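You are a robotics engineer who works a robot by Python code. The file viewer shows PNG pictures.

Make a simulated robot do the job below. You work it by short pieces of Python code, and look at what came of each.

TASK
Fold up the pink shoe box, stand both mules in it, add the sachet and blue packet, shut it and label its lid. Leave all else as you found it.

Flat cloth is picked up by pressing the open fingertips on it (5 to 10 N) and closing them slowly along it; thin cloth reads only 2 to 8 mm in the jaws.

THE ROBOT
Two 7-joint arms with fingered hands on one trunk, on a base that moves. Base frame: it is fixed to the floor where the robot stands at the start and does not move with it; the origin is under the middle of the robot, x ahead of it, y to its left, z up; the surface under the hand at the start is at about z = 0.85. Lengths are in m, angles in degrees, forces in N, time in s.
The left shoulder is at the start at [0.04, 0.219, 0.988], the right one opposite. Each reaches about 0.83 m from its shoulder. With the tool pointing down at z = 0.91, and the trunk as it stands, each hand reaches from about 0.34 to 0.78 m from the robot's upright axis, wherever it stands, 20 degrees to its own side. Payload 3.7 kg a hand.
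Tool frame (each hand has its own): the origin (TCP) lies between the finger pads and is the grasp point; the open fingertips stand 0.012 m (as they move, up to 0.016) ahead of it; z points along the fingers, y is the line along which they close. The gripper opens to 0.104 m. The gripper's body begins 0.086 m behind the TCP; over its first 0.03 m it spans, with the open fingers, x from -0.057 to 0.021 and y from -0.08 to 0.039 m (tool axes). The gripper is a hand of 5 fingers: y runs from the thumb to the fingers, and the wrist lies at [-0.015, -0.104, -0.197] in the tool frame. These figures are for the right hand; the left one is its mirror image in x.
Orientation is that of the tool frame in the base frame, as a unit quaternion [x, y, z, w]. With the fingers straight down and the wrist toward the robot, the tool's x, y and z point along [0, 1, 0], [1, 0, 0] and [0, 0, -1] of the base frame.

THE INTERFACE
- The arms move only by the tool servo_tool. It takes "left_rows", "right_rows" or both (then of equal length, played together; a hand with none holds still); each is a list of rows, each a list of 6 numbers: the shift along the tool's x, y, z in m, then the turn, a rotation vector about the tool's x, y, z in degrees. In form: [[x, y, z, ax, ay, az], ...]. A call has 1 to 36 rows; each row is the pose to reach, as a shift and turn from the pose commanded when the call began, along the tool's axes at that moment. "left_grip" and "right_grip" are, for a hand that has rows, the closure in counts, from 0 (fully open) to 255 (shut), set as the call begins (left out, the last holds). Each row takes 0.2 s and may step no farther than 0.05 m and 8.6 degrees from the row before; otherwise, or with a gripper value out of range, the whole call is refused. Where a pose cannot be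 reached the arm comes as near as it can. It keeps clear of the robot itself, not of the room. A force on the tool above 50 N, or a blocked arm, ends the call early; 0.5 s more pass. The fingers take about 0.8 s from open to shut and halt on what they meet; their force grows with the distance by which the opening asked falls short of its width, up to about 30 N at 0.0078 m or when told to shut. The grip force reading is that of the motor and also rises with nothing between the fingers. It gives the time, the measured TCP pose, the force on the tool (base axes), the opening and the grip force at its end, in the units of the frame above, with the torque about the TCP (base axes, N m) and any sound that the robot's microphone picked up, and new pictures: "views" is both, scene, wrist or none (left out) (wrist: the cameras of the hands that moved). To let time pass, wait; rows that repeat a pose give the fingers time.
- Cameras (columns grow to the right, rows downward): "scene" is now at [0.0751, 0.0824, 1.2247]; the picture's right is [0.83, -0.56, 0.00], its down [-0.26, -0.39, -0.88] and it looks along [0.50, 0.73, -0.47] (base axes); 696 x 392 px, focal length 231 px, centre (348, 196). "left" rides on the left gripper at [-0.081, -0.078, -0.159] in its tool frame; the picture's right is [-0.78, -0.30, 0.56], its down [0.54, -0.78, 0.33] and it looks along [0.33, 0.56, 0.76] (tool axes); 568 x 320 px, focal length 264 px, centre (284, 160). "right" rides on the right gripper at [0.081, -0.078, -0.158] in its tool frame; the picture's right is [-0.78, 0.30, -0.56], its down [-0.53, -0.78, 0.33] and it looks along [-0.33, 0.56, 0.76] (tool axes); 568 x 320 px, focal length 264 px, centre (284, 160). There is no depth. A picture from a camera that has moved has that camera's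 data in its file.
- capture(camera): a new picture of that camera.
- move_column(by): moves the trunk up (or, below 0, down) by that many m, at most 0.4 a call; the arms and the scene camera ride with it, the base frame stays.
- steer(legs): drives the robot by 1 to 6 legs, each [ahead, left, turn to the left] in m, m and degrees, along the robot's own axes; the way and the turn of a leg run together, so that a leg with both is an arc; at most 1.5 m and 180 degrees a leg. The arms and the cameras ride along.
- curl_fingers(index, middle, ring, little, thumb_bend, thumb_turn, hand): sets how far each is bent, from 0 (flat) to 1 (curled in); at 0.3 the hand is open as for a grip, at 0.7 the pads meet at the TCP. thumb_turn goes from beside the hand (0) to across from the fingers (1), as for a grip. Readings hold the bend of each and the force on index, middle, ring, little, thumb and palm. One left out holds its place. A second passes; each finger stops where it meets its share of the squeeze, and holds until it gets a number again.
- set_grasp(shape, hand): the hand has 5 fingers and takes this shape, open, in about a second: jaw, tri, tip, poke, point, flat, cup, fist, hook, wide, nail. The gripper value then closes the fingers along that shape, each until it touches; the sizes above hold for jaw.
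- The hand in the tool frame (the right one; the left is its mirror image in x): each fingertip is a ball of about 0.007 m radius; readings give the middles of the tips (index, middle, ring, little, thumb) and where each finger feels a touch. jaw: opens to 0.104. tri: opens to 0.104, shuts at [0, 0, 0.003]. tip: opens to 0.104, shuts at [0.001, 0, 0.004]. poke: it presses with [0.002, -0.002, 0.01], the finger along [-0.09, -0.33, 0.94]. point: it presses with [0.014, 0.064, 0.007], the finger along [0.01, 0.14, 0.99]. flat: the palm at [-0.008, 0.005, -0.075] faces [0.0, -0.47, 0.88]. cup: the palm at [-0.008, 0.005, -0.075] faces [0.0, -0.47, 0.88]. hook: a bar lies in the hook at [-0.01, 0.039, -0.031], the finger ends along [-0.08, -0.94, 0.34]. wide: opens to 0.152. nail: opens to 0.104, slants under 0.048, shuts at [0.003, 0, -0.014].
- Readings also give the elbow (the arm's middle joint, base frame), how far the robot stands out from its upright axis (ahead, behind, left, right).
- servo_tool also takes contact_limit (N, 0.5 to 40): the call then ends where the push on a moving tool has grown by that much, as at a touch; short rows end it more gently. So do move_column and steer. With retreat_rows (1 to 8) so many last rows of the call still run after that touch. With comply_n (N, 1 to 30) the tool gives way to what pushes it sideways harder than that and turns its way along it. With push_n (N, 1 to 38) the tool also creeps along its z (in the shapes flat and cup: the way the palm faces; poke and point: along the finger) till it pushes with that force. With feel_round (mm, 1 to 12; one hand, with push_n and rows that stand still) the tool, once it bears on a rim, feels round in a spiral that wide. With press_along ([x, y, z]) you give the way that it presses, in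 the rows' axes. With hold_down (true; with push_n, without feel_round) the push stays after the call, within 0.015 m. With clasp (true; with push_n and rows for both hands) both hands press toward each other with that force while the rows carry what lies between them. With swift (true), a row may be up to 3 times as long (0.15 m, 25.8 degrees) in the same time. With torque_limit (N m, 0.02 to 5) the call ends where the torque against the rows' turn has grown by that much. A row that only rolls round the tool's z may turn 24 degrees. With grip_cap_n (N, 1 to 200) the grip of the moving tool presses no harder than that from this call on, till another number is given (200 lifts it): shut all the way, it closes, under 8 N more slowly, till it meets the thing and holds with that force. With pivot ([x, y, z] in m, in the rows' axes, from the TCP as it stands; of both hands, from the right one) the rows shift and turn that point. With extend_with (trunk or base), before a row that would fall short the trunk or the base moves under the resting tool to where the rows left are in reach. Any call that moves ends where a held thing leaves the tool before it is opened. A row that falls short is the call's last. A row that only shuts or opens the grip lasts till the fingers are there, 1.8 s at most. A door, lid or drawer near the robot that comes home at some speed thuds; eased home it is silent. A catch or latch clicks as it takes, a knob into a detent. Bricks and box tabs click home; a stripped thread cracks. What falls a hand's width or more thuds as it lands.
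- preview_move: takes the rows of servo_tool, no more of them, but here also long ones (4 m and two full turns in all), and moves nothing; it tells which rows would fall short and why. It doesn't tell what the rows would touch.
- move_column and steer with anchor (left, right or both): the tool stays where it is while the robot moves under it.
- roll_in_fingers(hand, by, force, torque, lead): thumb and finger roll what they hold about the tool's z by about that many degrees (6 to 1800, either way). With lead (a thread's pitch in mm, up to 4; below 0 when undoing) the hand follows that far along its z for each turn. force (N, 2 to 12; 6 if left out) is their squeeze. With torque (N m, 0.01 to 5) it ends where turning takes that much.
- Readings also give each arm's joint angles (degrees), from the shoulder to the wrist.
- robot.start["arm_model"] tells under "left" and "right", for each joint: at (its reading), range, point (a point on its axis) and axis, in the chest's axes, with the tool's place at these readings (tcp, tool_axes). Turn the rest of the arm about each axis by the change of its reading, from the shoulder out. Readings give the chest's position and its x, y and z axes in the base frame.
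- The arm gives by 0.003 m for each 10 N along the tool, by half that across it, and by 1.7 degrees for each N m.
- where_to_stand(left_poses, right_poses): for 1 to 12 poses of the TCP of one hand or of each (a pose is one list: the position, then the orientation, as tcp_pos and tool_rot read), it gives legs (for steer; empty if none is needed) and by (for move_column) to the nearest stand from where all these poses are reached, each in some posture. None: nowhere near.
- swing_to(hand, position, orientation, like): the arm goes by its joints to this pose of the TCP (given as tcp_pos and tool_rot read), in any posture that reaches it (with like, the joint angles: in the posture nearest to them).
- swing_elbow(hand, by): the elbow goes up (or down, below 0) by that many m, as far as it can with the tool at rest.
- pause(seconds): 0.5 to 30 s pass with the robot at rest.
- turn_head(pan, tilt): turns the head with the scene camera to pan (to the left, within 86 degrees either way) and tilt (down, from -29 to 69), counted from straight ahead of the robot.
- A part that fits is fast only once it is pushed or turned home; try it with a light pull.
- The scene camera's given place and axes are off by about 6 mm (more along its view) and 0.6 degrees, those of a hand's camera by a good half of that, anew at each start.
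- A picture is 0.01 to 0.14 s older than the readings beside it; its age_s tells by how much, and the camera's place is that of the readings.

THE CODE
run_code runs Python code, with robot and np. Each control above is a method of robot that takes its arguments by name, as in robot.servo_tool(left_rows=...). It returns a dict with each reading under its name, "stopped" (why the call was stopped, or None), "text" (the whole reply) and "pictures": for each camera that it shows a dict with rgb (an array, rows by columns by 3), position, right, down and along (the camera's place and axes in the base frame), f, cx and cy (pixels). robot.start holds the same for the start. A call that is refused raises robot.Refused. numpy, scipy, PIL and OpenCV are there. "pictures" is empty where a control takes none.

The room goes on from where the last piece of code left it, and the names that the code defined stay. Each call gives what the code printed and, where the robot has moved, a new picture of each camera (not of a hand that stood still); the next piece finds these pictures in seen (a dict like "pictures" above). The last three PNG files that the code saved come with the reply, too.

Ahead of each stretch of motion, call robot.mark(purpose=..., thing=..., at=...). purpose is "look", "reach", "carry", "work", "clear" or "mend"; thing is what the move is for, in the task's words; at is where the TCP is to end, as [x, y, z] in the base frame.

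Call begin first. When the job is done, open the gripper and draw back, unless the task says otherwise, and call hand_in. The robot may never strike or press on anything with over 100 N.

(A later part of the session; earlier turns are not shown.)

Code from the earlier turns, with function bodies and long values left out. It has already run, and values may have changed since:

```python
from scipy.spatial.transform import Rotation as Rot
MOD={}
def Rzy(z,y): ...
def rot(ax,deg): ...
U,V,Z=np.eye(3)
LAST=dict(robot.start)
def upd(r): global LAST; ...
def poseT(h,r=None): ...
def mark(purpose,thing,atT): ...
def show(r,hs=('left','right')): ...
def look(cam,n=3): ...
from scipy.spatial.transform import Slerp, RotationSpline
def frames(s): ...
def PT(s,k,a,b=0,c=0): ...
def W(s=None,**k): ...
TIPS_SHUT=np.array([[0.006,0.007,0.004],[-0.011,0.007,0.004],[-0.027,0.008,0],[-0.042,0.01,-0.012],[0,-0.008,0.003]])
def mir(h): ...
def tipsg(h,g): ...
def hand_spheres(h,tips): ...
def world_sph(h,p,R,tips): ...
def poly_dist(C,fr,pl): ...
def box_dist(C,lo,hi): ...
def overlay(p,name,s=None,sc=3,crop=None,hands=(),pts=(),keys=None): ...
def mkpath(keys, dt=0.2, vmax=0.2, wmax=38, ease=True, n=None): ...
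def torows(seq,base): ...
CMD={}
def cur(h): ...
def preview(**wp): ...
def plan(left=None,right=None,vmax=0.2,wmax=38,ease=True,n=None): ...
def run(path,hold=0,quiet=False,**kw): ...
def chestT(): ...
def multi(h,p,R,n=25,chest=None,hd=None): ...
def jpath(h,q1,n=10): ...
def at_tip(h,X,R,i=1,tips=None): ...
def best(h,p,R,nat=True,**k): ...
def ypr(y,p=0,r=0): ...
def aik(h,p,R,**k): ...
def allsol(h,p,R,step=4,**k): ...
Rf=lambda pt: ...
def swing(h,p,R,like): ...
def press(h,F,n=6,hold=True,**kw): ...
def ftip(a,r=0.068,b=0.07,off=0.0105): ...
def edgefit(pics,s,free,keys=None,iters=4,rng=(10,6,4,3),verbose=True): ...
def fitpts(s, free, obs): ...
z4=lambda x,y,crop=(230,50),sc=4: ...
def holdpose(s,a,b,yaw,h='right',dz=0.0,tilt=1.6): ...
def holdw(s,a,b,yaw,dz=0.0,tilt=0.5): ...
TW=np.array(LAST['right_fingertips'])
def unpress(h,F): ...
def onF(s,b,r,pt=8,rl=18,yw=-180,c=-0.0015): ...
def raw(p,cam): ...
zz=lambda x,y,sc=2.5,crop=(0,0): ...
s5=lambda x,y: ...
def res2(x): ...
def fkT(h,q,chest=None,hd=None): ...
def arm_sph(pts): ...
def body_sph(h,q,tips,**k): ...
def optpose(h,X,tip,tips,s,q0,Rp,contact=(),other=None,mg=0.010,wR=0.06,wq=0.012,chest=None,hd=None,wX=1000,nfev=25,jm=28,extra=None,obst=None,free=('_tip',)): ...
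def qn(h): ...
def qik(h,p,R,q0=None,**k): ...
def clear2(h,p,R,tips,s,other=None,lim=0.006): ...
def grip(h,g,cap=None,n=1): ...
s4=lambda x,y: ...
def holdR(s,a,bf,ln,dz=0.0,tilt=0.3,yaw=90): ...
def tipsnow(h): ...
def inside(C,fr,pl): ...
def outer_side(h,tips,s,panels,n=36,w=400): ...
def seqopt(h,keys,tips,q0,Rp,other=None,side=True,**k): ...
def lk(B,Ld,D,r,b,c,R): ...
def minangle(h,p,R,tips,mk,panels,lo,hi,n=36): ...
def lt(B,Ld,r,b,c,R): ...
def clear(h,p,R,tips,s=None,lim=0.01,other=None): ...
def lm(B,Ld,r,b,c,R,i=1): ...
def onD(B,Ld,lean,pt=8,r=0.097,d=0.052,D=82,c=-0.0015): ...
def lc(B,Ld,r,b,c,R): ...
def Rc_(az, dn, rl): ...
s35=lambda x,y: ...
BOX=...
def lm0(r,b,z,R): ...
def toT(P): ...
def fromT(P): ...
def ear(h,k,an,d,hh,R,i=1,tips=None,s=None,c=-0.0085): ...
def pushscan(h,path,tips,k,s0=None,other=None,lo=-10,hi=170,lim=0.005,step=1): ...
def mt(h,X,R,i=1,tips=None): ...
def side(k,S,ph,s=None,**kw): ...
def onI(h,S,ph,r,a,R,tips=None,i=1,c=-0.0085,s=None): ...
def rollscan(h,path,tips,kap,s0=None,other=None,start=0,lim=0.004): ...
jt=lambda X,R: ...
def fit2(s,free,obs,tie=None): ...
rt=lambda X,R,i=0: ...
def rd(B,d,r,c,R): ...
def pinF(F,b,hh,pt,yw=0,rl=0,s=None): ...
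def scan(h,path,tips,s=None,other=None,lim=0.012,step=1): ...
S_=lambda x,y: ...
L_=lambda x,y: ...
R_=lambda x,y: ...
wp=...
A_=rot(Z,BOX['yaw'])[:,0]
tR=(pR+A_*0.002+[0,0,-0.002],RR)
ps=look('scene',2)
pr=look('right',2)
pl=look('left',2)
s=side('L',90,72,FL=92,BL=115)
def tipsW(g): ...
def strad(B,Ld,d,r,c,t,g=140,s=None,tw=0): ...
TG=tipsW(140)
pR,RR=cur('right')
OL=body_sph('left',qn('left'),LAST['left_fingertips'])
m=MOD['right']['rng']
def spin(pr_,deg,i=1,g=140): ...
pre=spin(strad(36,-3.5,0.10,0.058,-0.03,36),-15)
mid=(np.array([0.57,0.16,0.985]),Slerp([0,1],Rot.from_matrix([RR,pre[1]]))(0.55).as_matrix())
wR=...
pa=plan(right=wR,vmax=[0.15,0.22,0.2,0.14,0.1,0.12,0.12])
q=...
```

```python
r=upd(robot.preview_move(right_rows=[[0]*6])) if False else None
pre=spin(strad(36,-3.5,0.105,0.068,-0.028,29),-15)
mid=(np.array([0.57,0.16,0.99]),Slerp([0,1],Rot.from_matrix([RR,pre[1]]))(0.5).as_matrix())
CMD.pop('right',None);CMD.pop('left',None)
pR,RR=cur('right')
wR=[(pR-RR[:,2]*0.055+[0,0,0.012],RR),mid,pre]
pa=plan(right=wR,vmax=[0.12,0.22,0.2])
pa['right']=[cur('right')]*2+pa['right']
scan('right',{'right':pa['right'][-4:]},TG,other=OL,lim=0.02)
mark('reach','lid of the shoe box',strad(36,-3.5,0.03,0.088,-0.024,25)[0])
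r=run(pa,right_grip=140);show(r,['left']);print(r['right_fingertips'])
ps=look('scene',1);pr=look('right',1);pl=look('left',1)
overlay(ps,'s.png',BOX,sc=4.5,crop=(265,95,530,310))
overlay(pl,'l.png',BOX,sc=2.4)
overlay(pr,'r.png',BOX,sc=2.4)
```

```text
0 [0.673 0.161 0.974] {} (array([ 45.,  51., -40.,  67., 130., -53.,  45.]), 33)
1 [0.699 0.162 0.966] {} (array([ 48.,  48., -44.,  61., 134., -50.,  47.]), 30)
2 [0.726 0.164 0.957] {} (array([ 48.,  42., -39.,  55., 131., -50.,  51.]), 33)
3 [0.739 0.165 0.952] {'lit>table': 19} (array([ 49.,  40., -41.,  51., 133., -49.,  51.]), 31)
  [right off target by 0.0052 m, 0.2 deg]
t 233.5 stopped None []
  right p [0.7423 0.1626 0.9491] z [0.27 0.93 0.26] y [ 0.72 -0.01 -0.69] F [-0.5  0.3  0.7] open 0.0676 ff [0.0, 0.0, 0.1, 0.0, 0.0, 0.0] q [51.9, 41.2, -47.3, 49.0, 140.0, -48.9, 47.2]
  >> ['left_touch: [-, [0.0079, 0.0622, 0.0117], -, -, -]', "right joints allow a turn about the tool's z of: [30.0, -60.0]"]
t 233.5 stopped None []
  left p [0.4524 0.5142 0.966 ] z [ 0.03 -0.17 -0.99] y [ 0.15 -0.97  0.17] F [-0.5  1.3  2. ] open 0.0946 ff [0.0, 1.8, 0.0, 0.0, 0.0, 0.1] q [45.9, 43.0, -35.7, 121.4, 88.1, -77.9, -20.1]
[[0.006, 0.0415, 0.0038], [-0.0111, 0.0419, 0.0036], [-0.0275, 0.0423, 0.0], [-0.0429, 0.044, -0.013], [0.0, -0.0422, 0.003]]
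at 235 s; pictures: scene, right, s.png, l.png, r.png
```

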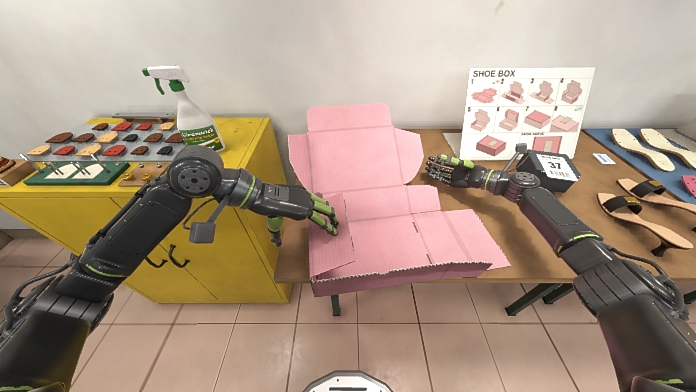

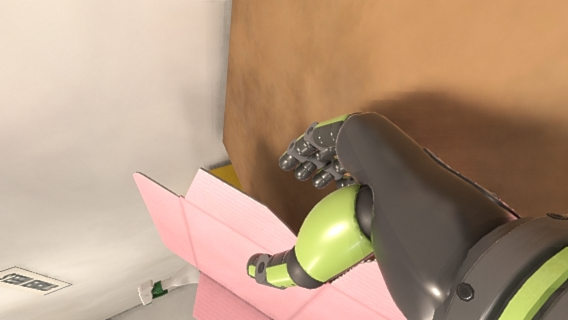

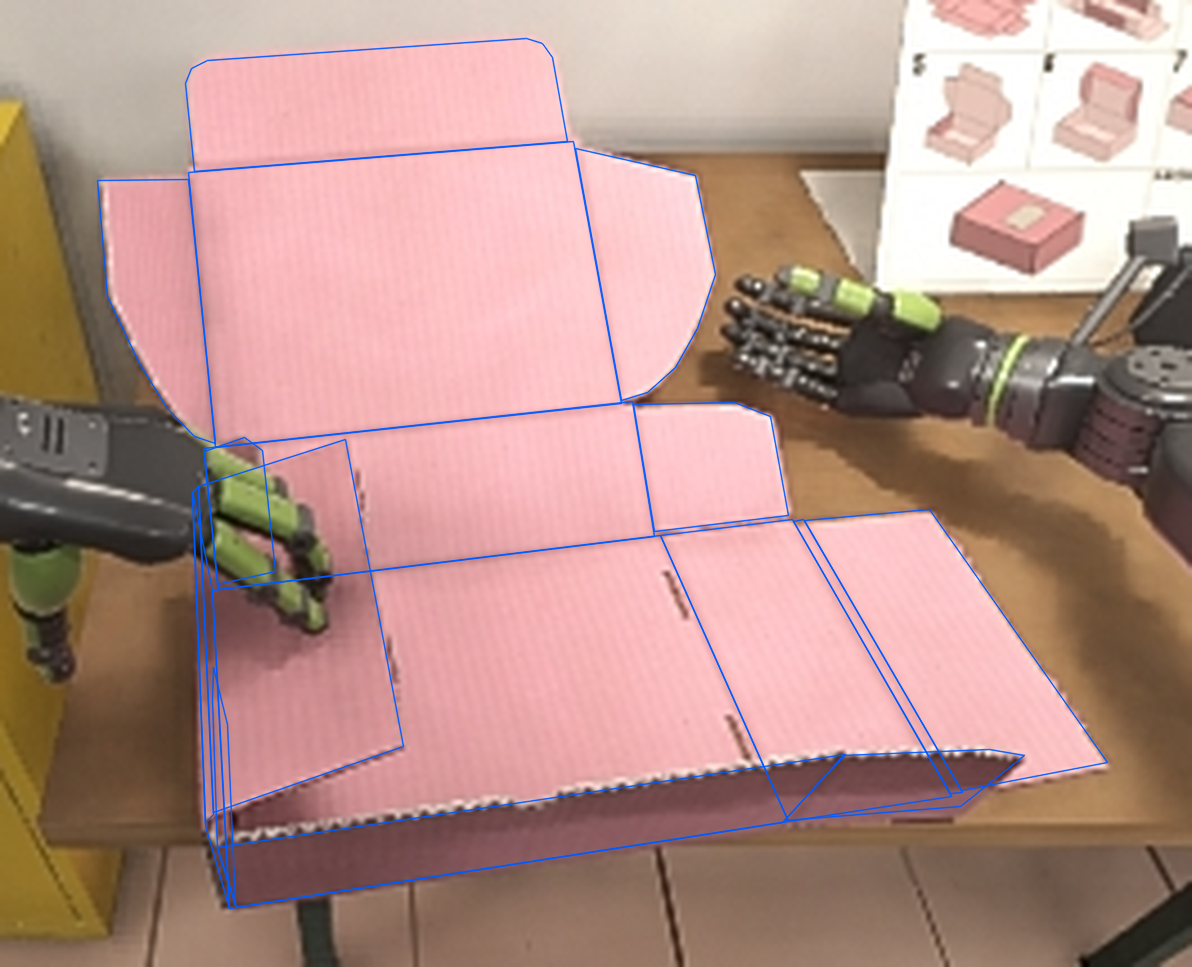

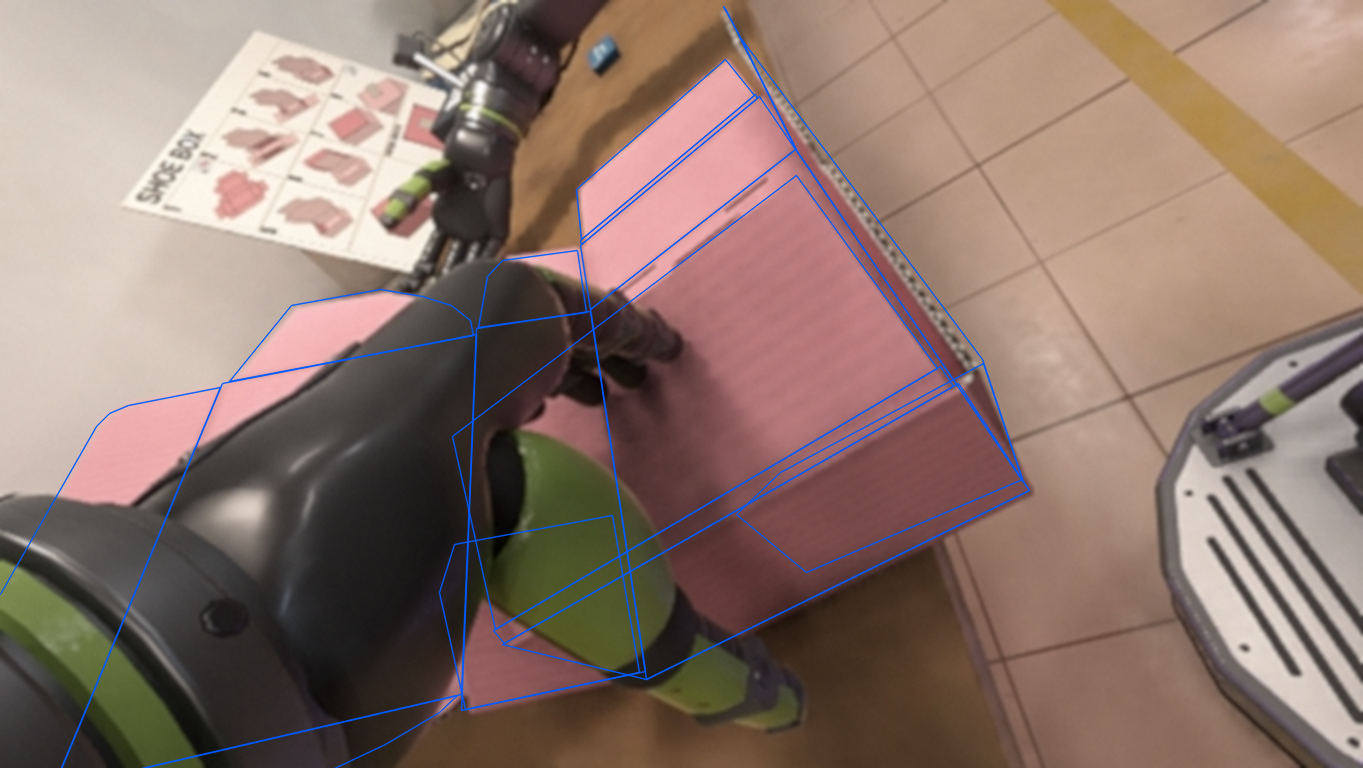

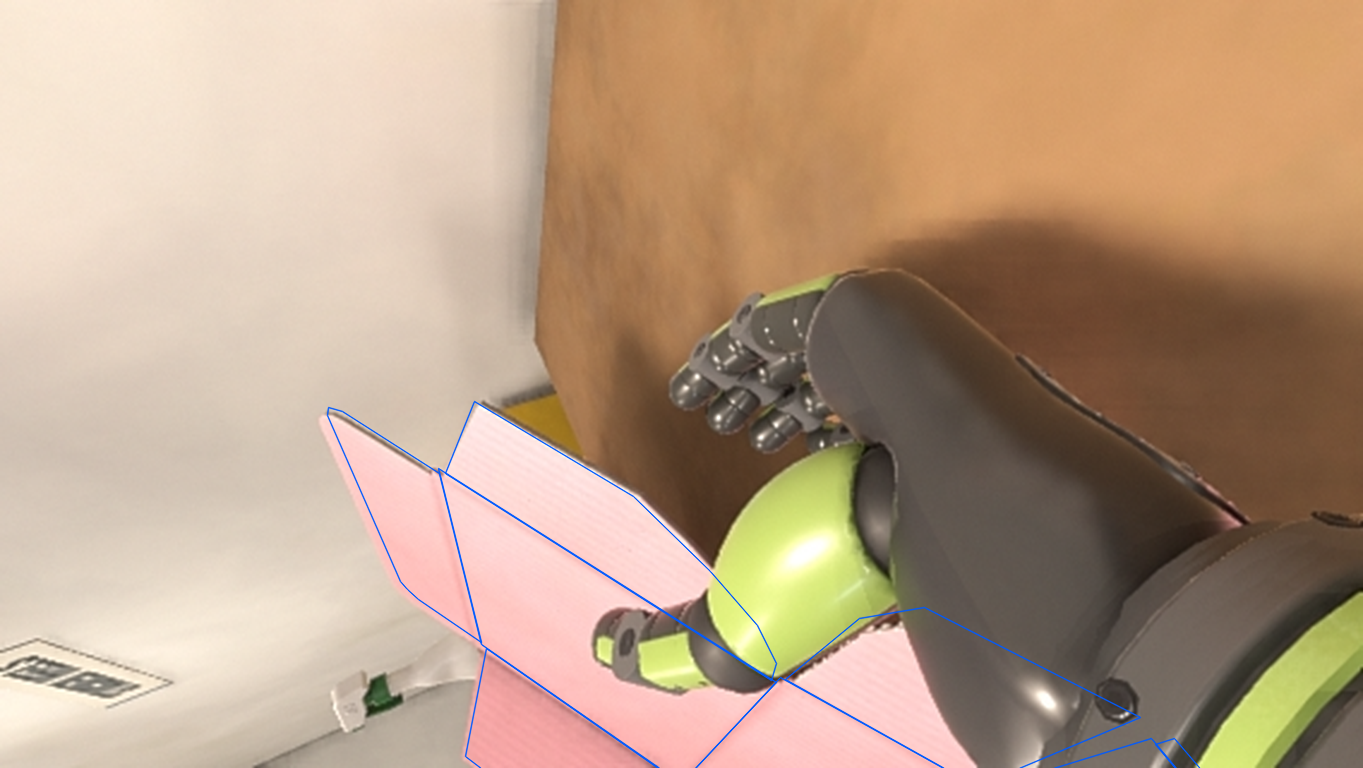

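```python
wR=[spin(strad(36,-3.5,0.03,0.088,-0.022,26),-10),spin(strad(48,-3,0.028,0.088,-0.009,19),-3),strad(66,-1,0.028,0.088,-0.009,8),strad(83,2,0.028,0.088,-0.009,-4)]
pa=plan(right=wR,vmax=[0.13,0.08,0.09,0.08])
mark('work','back wall of the shoe box',wR[-1][0])
r=run(pa);show(r,['left'])
ps=look('scene',1);pr=look('right',1);pl=look('left',1)
s=W(BOX,B=84,Lid=1,BL=92)
overlay(ps,'s.png',s,sc=3.5,crop=(230,20,530,310))
overlay(pl,'l.png',s,sc=2.4)
overlay(pr,'r.png',s,sc=2.4)
```

```text
t 239.4 stopped None []
  right p [0.5958 0.2228 1.0404] z [-0.16  0.99 -0.07] y [ 0.99  0.15 -0.09] F [-0.3  0.6 -0.6] open 0.0681 ff [0.1, 0.0, 0.0, 0.0, 0.1, 0.0] q [39.0, 56.8, -34.0, 87.9, 138.0, -48.0, 18.4]
  >> ['left_touch: [-, [0.0077, 0.0619, 0.0108], -, -, -]', "right joints allow a turn about the tool's z of: [120.0, -100.0]"]
t 239.4 stopped None []
  left p [0.4522 0.5137 0.966 ] z [ 0.03 -0.17 -0.99] y [ 0.15 -0.97  0.17] F [-2.3  0.2  1.4] open 0.0945 ff [0.1, 1.8, 0.0, 0.0, 0.0, 0.1] q [46.1, 42.9, -35.7, 121.2, 88.3, -78.0, -20.2]
at 241 s; pictures: scene, right, s.png, l.png, r.png
```

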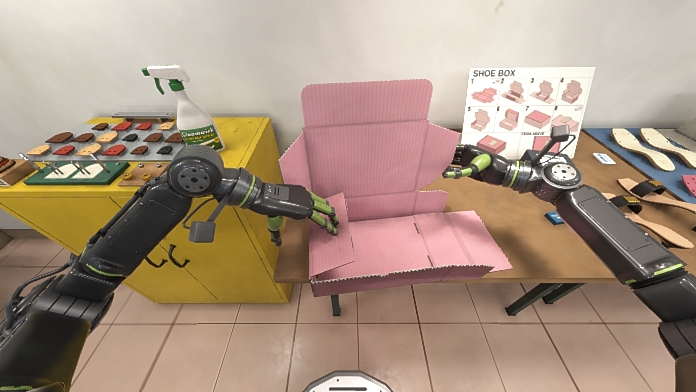

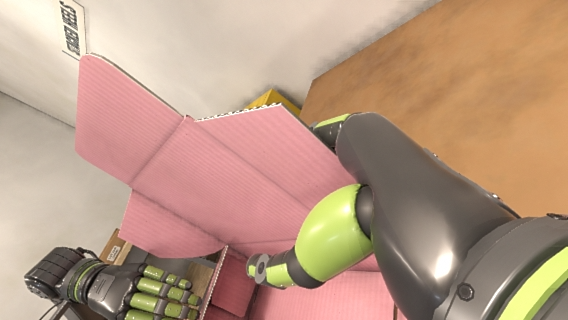

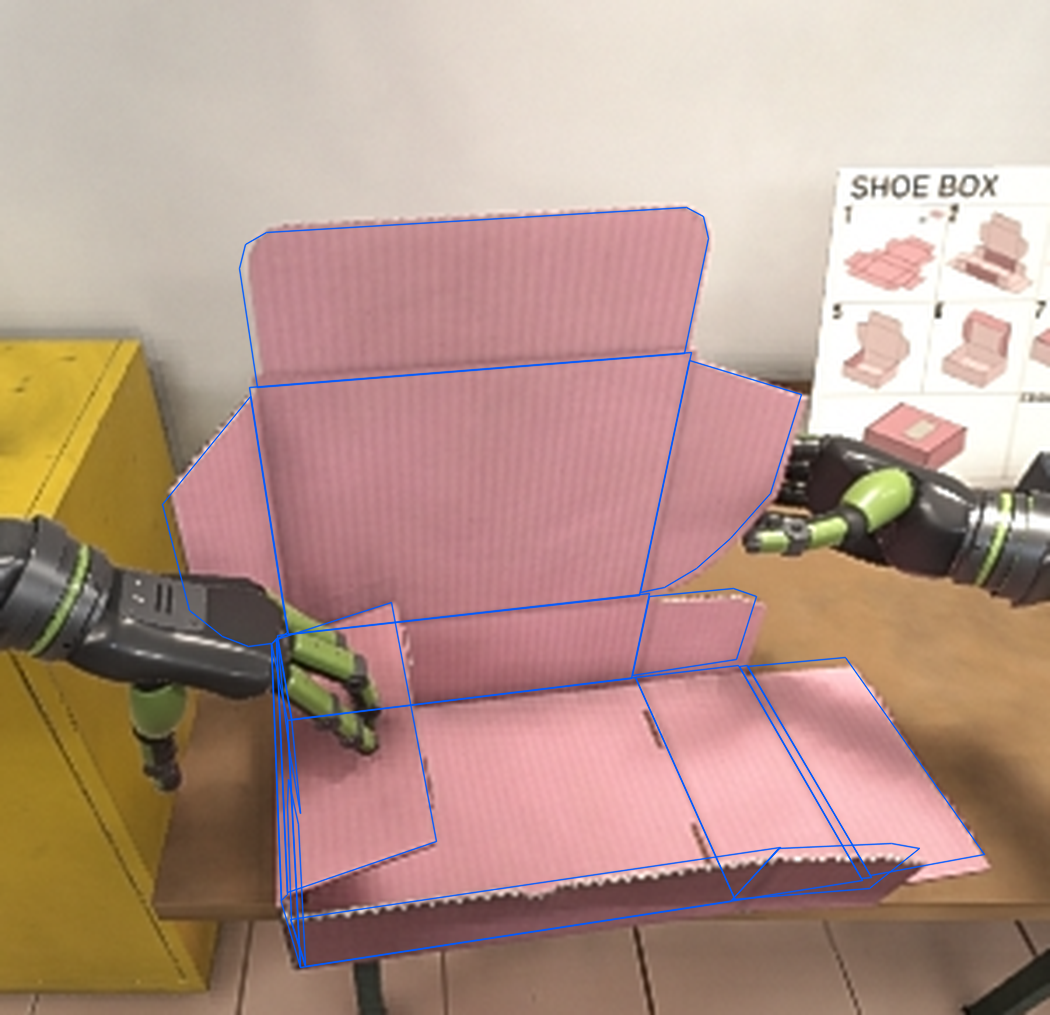

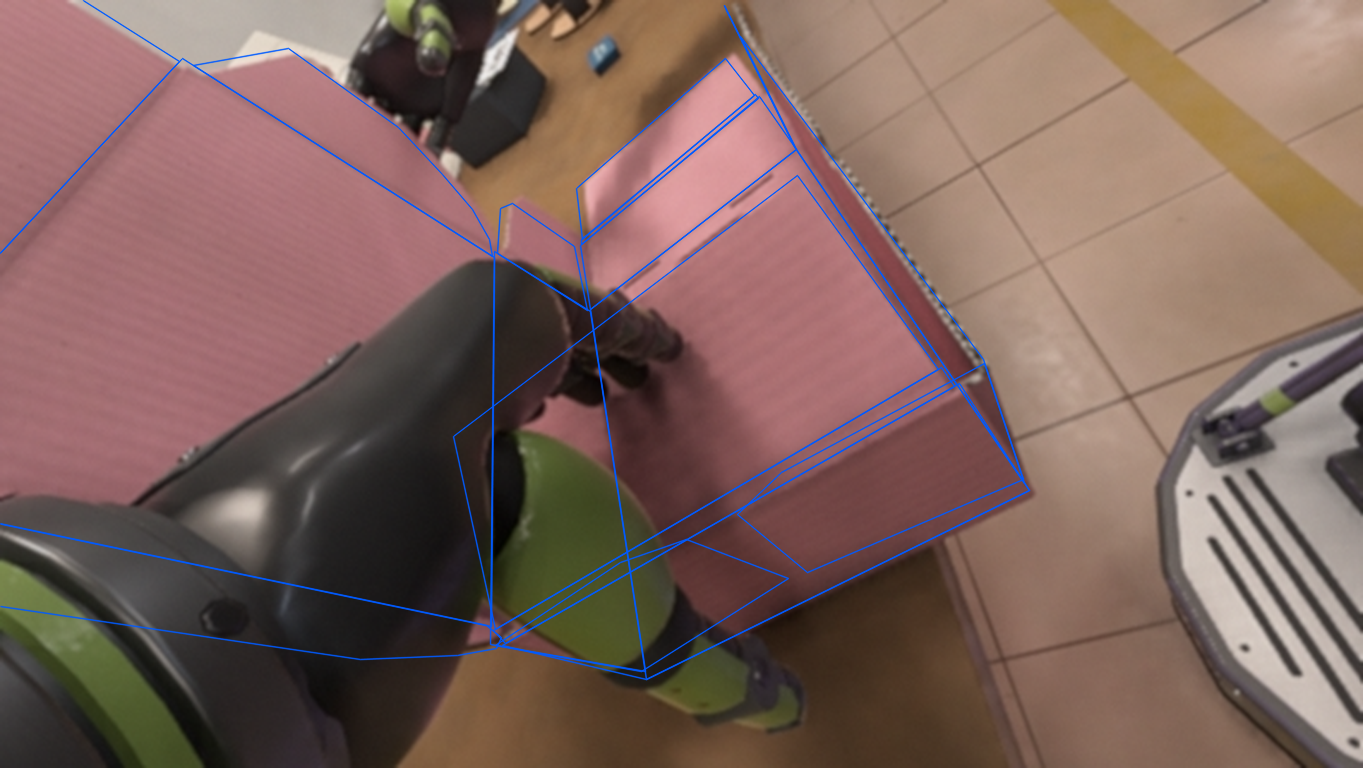

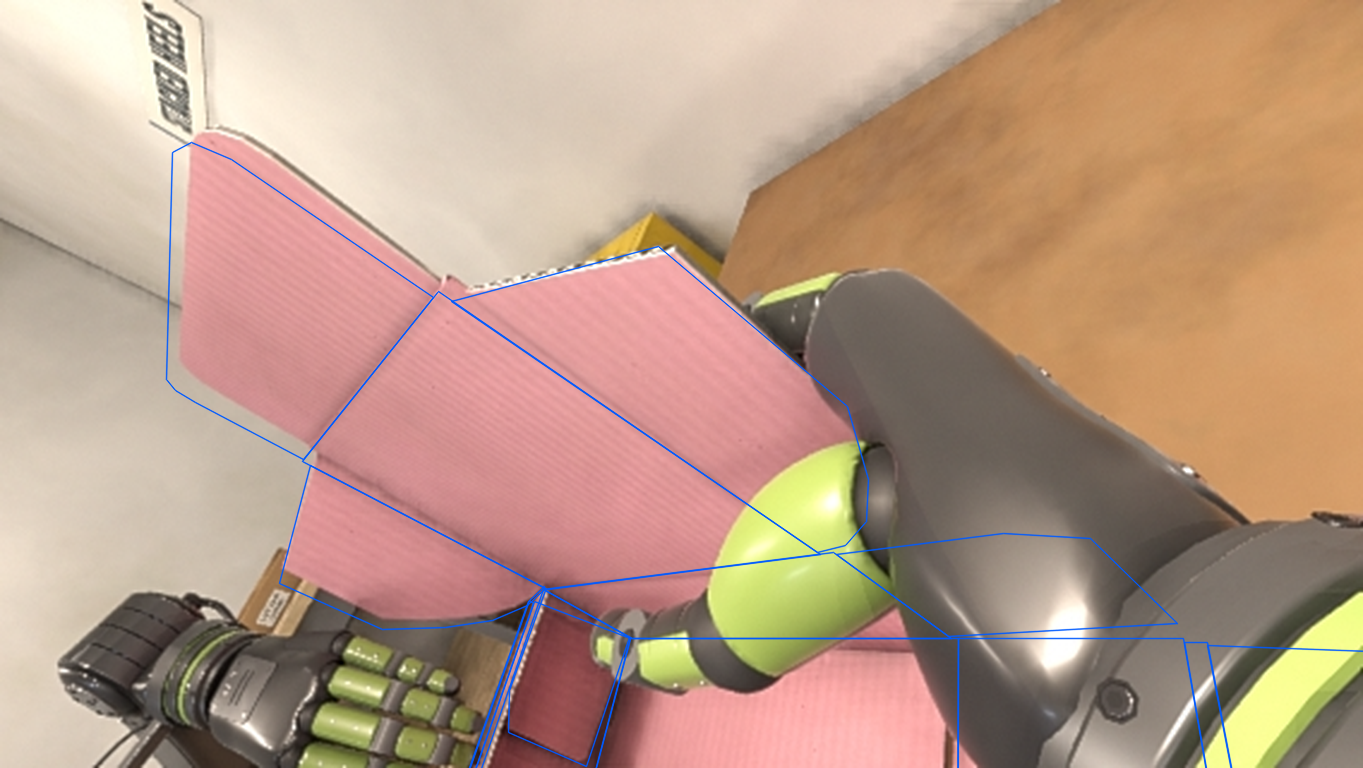

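```python
S_=lambda x,y:zz(x,y,3.5,(230,20))
obs=[(ps,S_(638,682),'base',(0.0955,-0.141)),(ps,S_(990,867),'IR',(0.0855,-0.091)),(ps,S_(853,664),'IR',(0.0855,0.091)),(ps,S_(289,920),'F',(0.088,0.139)),(ps,S_(301,968),'base',(-0.0975,0.1425)),
(ps,S_(396,603),'IL',(0.0855,0.091)),(ps,S_(436,844),'IL',(0.0855,-0.091)),(ps,S_(646,599),'B',(0.088,-0.135)),(ps,S_(806,397),'DR',(0.08,0.154)),(ps,S_(694,352),'Lid',(0.187,-0.13)),(ps,S_(256,386),'Lid',(0.187,0.13)),
(pl,L_(1030,492),'SL',(0,-0.0965)),(pl,L_(801,179),'IL',(0.0855,-0.091)),(pl,L_(735,55),'IR',(0.0855,-0.091)),(pl,L_(188,67),'Lid',(0.187,-0.13)),(pr,R_(447,282),'Lid',(0.187,-0.13)),(pr,R_(674,248),'DR',(0.08,0.154))]
s1=fit2(W(BOX,B=82,Lid=1,BL=91),['u','v','yaw','SL','TL','F','B','Lid','DR'],obs,tie=lambda s:{'IL':s['TL']})
BOX.update(s1)
def bx(a,b,z,s=None): return PT(s or BOX,'base',a,b,z)
def inbox(X,s=None):
    o,A,B_,N=frames(s or BOX)['base'];return np.array([(X-o)@A,(X-o)@B_,(X-o)@N])
az=-90+BOX['yaw']
p,R=poseT('left');print([inbox(p+R@np.array(t)).round(3) for t in LAST['left_fingertips']])
T1=tipsg('left',108)
w1=[onI('left',90,84,0.056,-0.01,ypr(az,19),T1),onI('left',90,100,0.056,-0.01,ypr(az,15),T1),onI('left',89,118,0.056,-0.01,ypr(az,9),T1)]
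for p,R in w1:print([inbox(p+R@t).round(3) for t in T1[[0,1,4]]],inbox(p).round(3),clear('left',p,R,T1,side('L',90,118),0.012),best('left',p,R)[0])
pe=(bx(-0.021,0.1385,0.04),ypr(az,0));print(clear('left',*pe,tipsg('left',235),side('L',90,180),0.012),best('left',*pe))
```

```text
{'u': 0.4885, 'v': 0.3684, 'yaw': 7.4097, 'SL': 89.2103, 'TL': 36.8352, 'F': 83.4685, 'B': 76.0513, 'Lid': 10.1334, 'DR': 3.4552} res [ 0.5  0.3  0.3 -0.4  0.3  0.1 -0.1  0.  -0.7 -0.1 -0.1  0.5 -0.2  0.2 -0.4 -2.8  0.1  0.  -0.6  0.1  0.7 -1.1 -0.5  0.1  0.5 -0.6 -0.5 -1.4 -1.5
 -1.6  1.1  0.8 -1.2 -0.6]
[array([-0.022,  0.089,  0.121]), array([-0.005,  0.09 ,  0.12 ]), array([0.011, 0.09 , 0.124]), array([0.027, 0.099, 0.141]), array([-0.018,  0.207,  0.102])]
[array([-0.027,  0.083,  0.11 ]), array([-0.01 ,  0.083,  0.109]), array([-0.021,  0.154,  0.086])] [-0.021  0.119  0.101] {'thumb_tip>FL': 9, 'thumb_tip>SL': 4, 'thumb_tip>TL': 4, 'thumb_tip>IL': 11} 23
[array([-0.027,  0.081,  0.093]), array([-0.01 ,  0.081,  0.093]), array([-0.021,  0.153,  0.075])] [-0.021  0.117  0.087] {'thumb_tip>FL': 8, 'thumb_tip>SL': 3, 'thumb_tip>TL': 10} 24
[array([-0.027,  0.084,  0.076]), array([-0.01 ,  0.084,  0.075]), array([-0.021,  0.159,  0.065])] [-0.021  0.122  0.074] {'thumb_tip>SL': 8, 'idx_tip>IL': 1, 'mid_tip>IL': 1, 'ring_tip>IL': 5} 24
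{'idx_tip>FL': 2, 'mid_tip>FL': 2, 'ring_tip>FL': 9, 'thumb_tip>FL': 5, 'ring_tip>BL': 4, 'lit_tip>BL': 5, 'idx_tip>SL': 7, 'mid_tip>SL': 7, 'ring_tip>SL': 8, 'lit_tip>SL': 10, 'thumb_tip>SL': 0, 'idx_tip>IL': 0, 'mid_tip>IL': 0, 'ring_tip>IL': 1, 'lit_tip>IL': 3, 'thumb_tip>IL': 7} (25, array([ 78.,  50., -88., 119.,  90., -52., -18.]), array([0.33, 0.87, 1.11]))
at 241 s; pictures: none, as the robot has not moved
```

```python
ps=look('scene',3);pr=look('right',3)
overlay(pr,'r.png',BOX,sc=6,crop=(170,200,410,320))
overlay(pr,'r2.png',None,sc=6,crop=(170,200,410,320))
overlay(ps,'s.png',BOX,sc=7,crop=(330,160,520,290))
```

```text
at 246 s; pictures: r.png, r2.png, s.png
```

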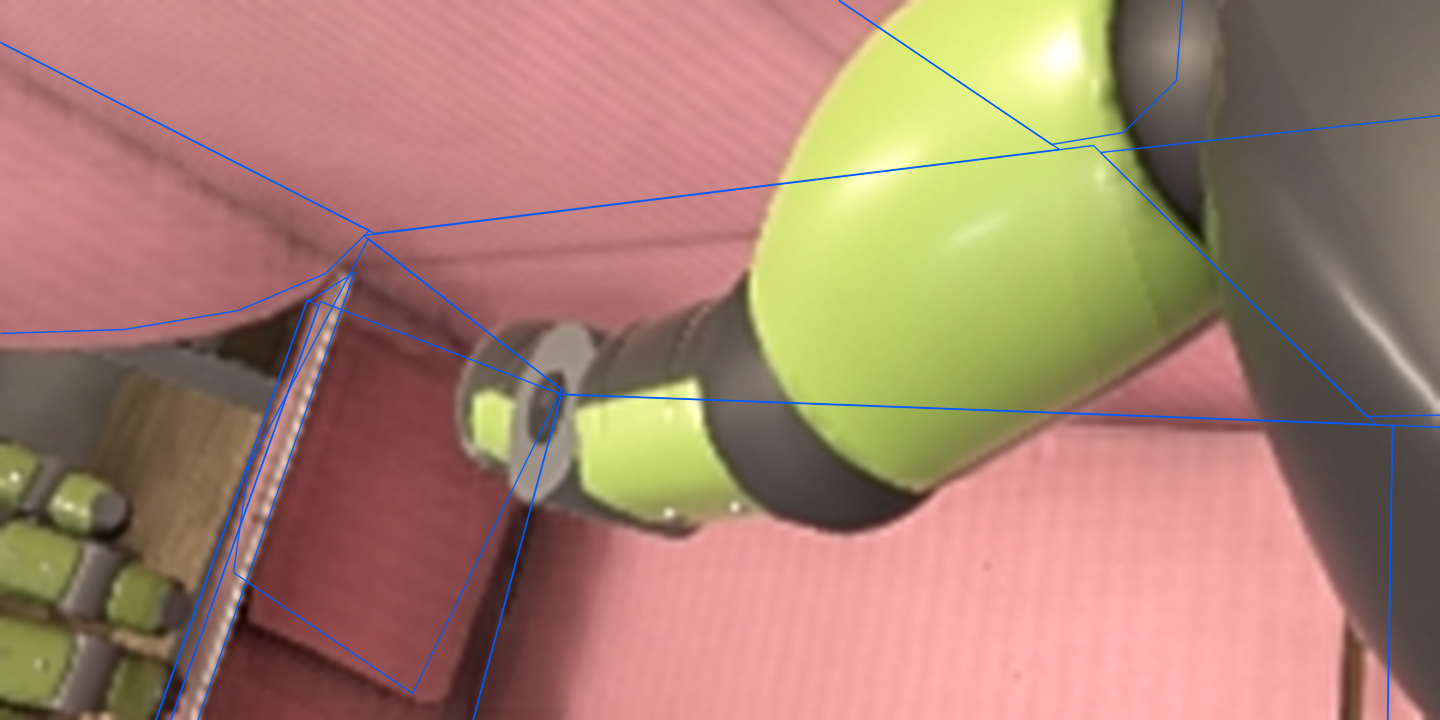

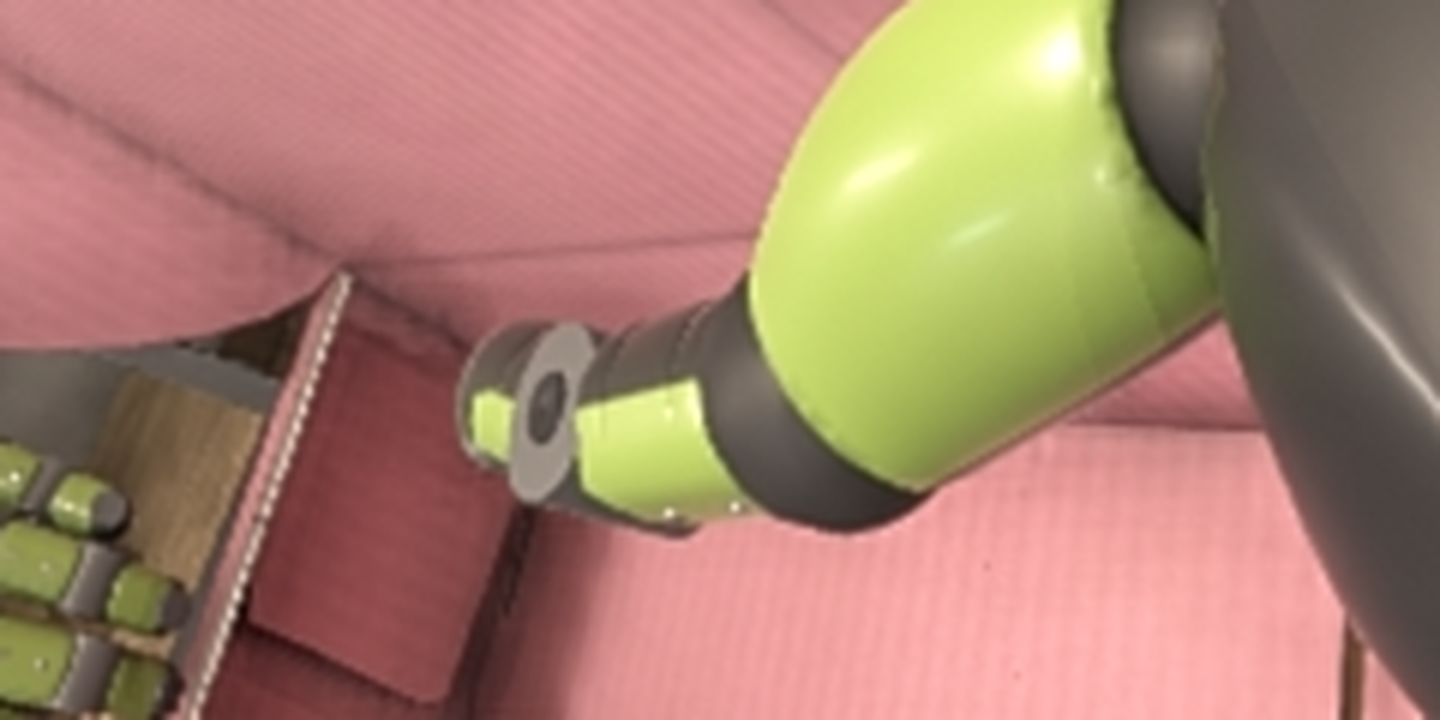

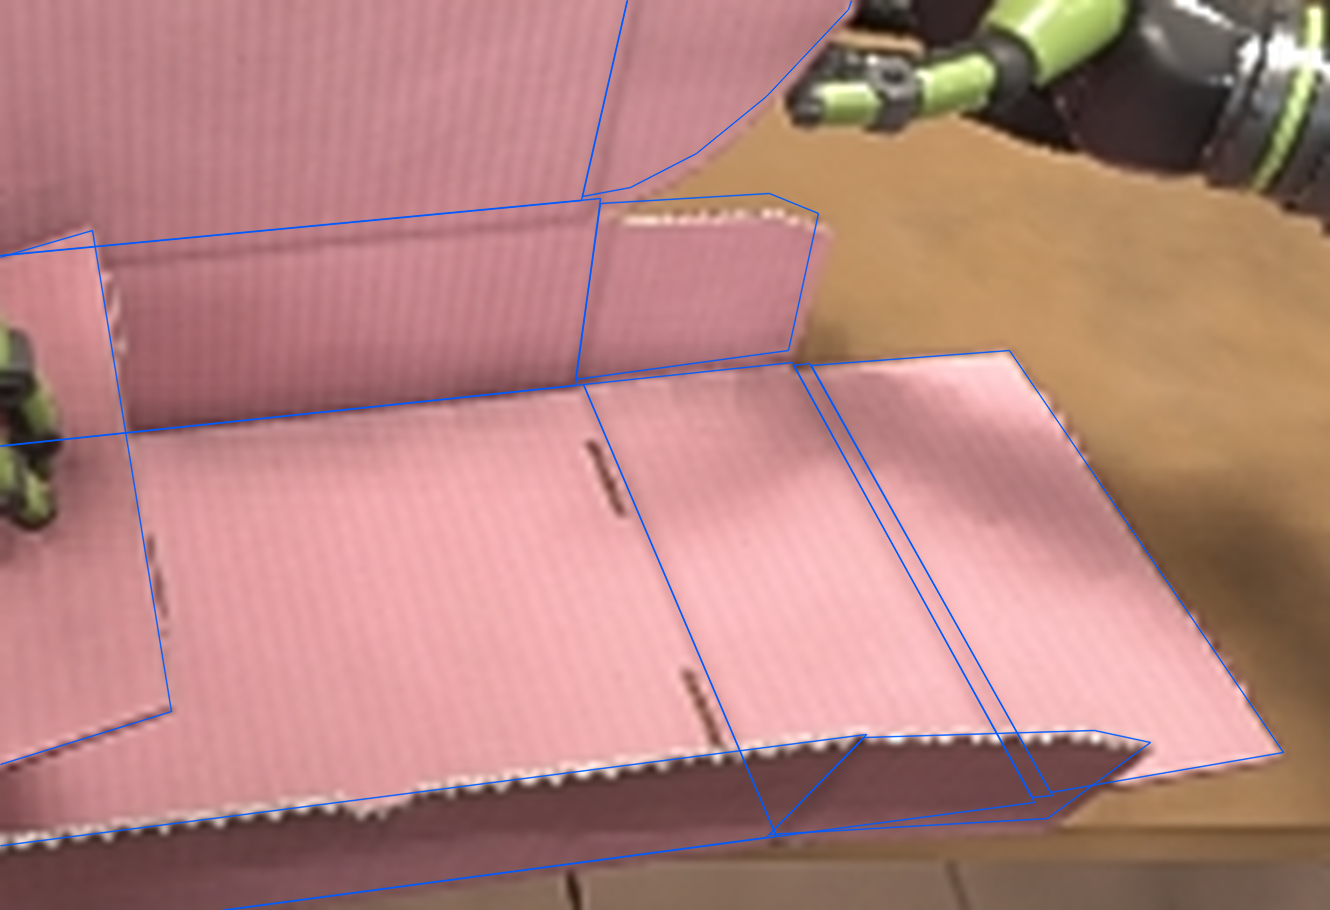

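```python
BOX.update(B=84.5,Lid=-1.5,DR=1)
w1=[onI('left',90,82,0.056,-0.01,ypr(az,20),T1),onI('left',90,100,0.056,-0.01,ypr(az,15),T1),onI('left',89,120,0.056,-0.01,ypr(az,9),T1)]
pa=plan(left=w1,vmax=[0.07,0.04,0.04])
mark('work','left inner wall of the shoe box',pe[0])
r=run(pa,left_grip=108);print(r['left_fingertips'])
ps=look('scene',1);pr=look('right',1);pl=look('left',1)
s=side('L',89,120)
overlay(ps,'s.png',s,sc=6,crop=(250,160,450,310))
overlay(pl,'l.png',s,sc=2.4)
overlay(pr,'r.png',s,sc=6,crop=(100,200,340,320))
```

```text
t 248.5 stopped None []
  left p [0.4525 0.4844 0.9244] z [ 0.02 -0.16 -0.99] y [ 0.12 -0.98  0.16] F [-1.1 -0.5  3.4] open 0.059 ff [0.1, 2.6, 0.2, 0.0, 0.0, 0.0] q [43.1, 38.8, -40.8, 119.5, 81.6, -75.3, -21.9]
  >> ['left_touch: [-, [0.0115, 0.0369, 0.0115], -, -, -]', "left joints allow a turn about the tool's z of: [180.0, -90.0]"]
[[-0.0062, 0.0374, 0.0045], [0.0114, 0.0372, 0.0043], [0.0264, 0.0378, 0.0005], [0.0431, 0.0405, -0.0121], [-0.0001, -0.0377, 0.0027]]
at 248 s; pictures: scene, left, s.png, l.png, r.png
```

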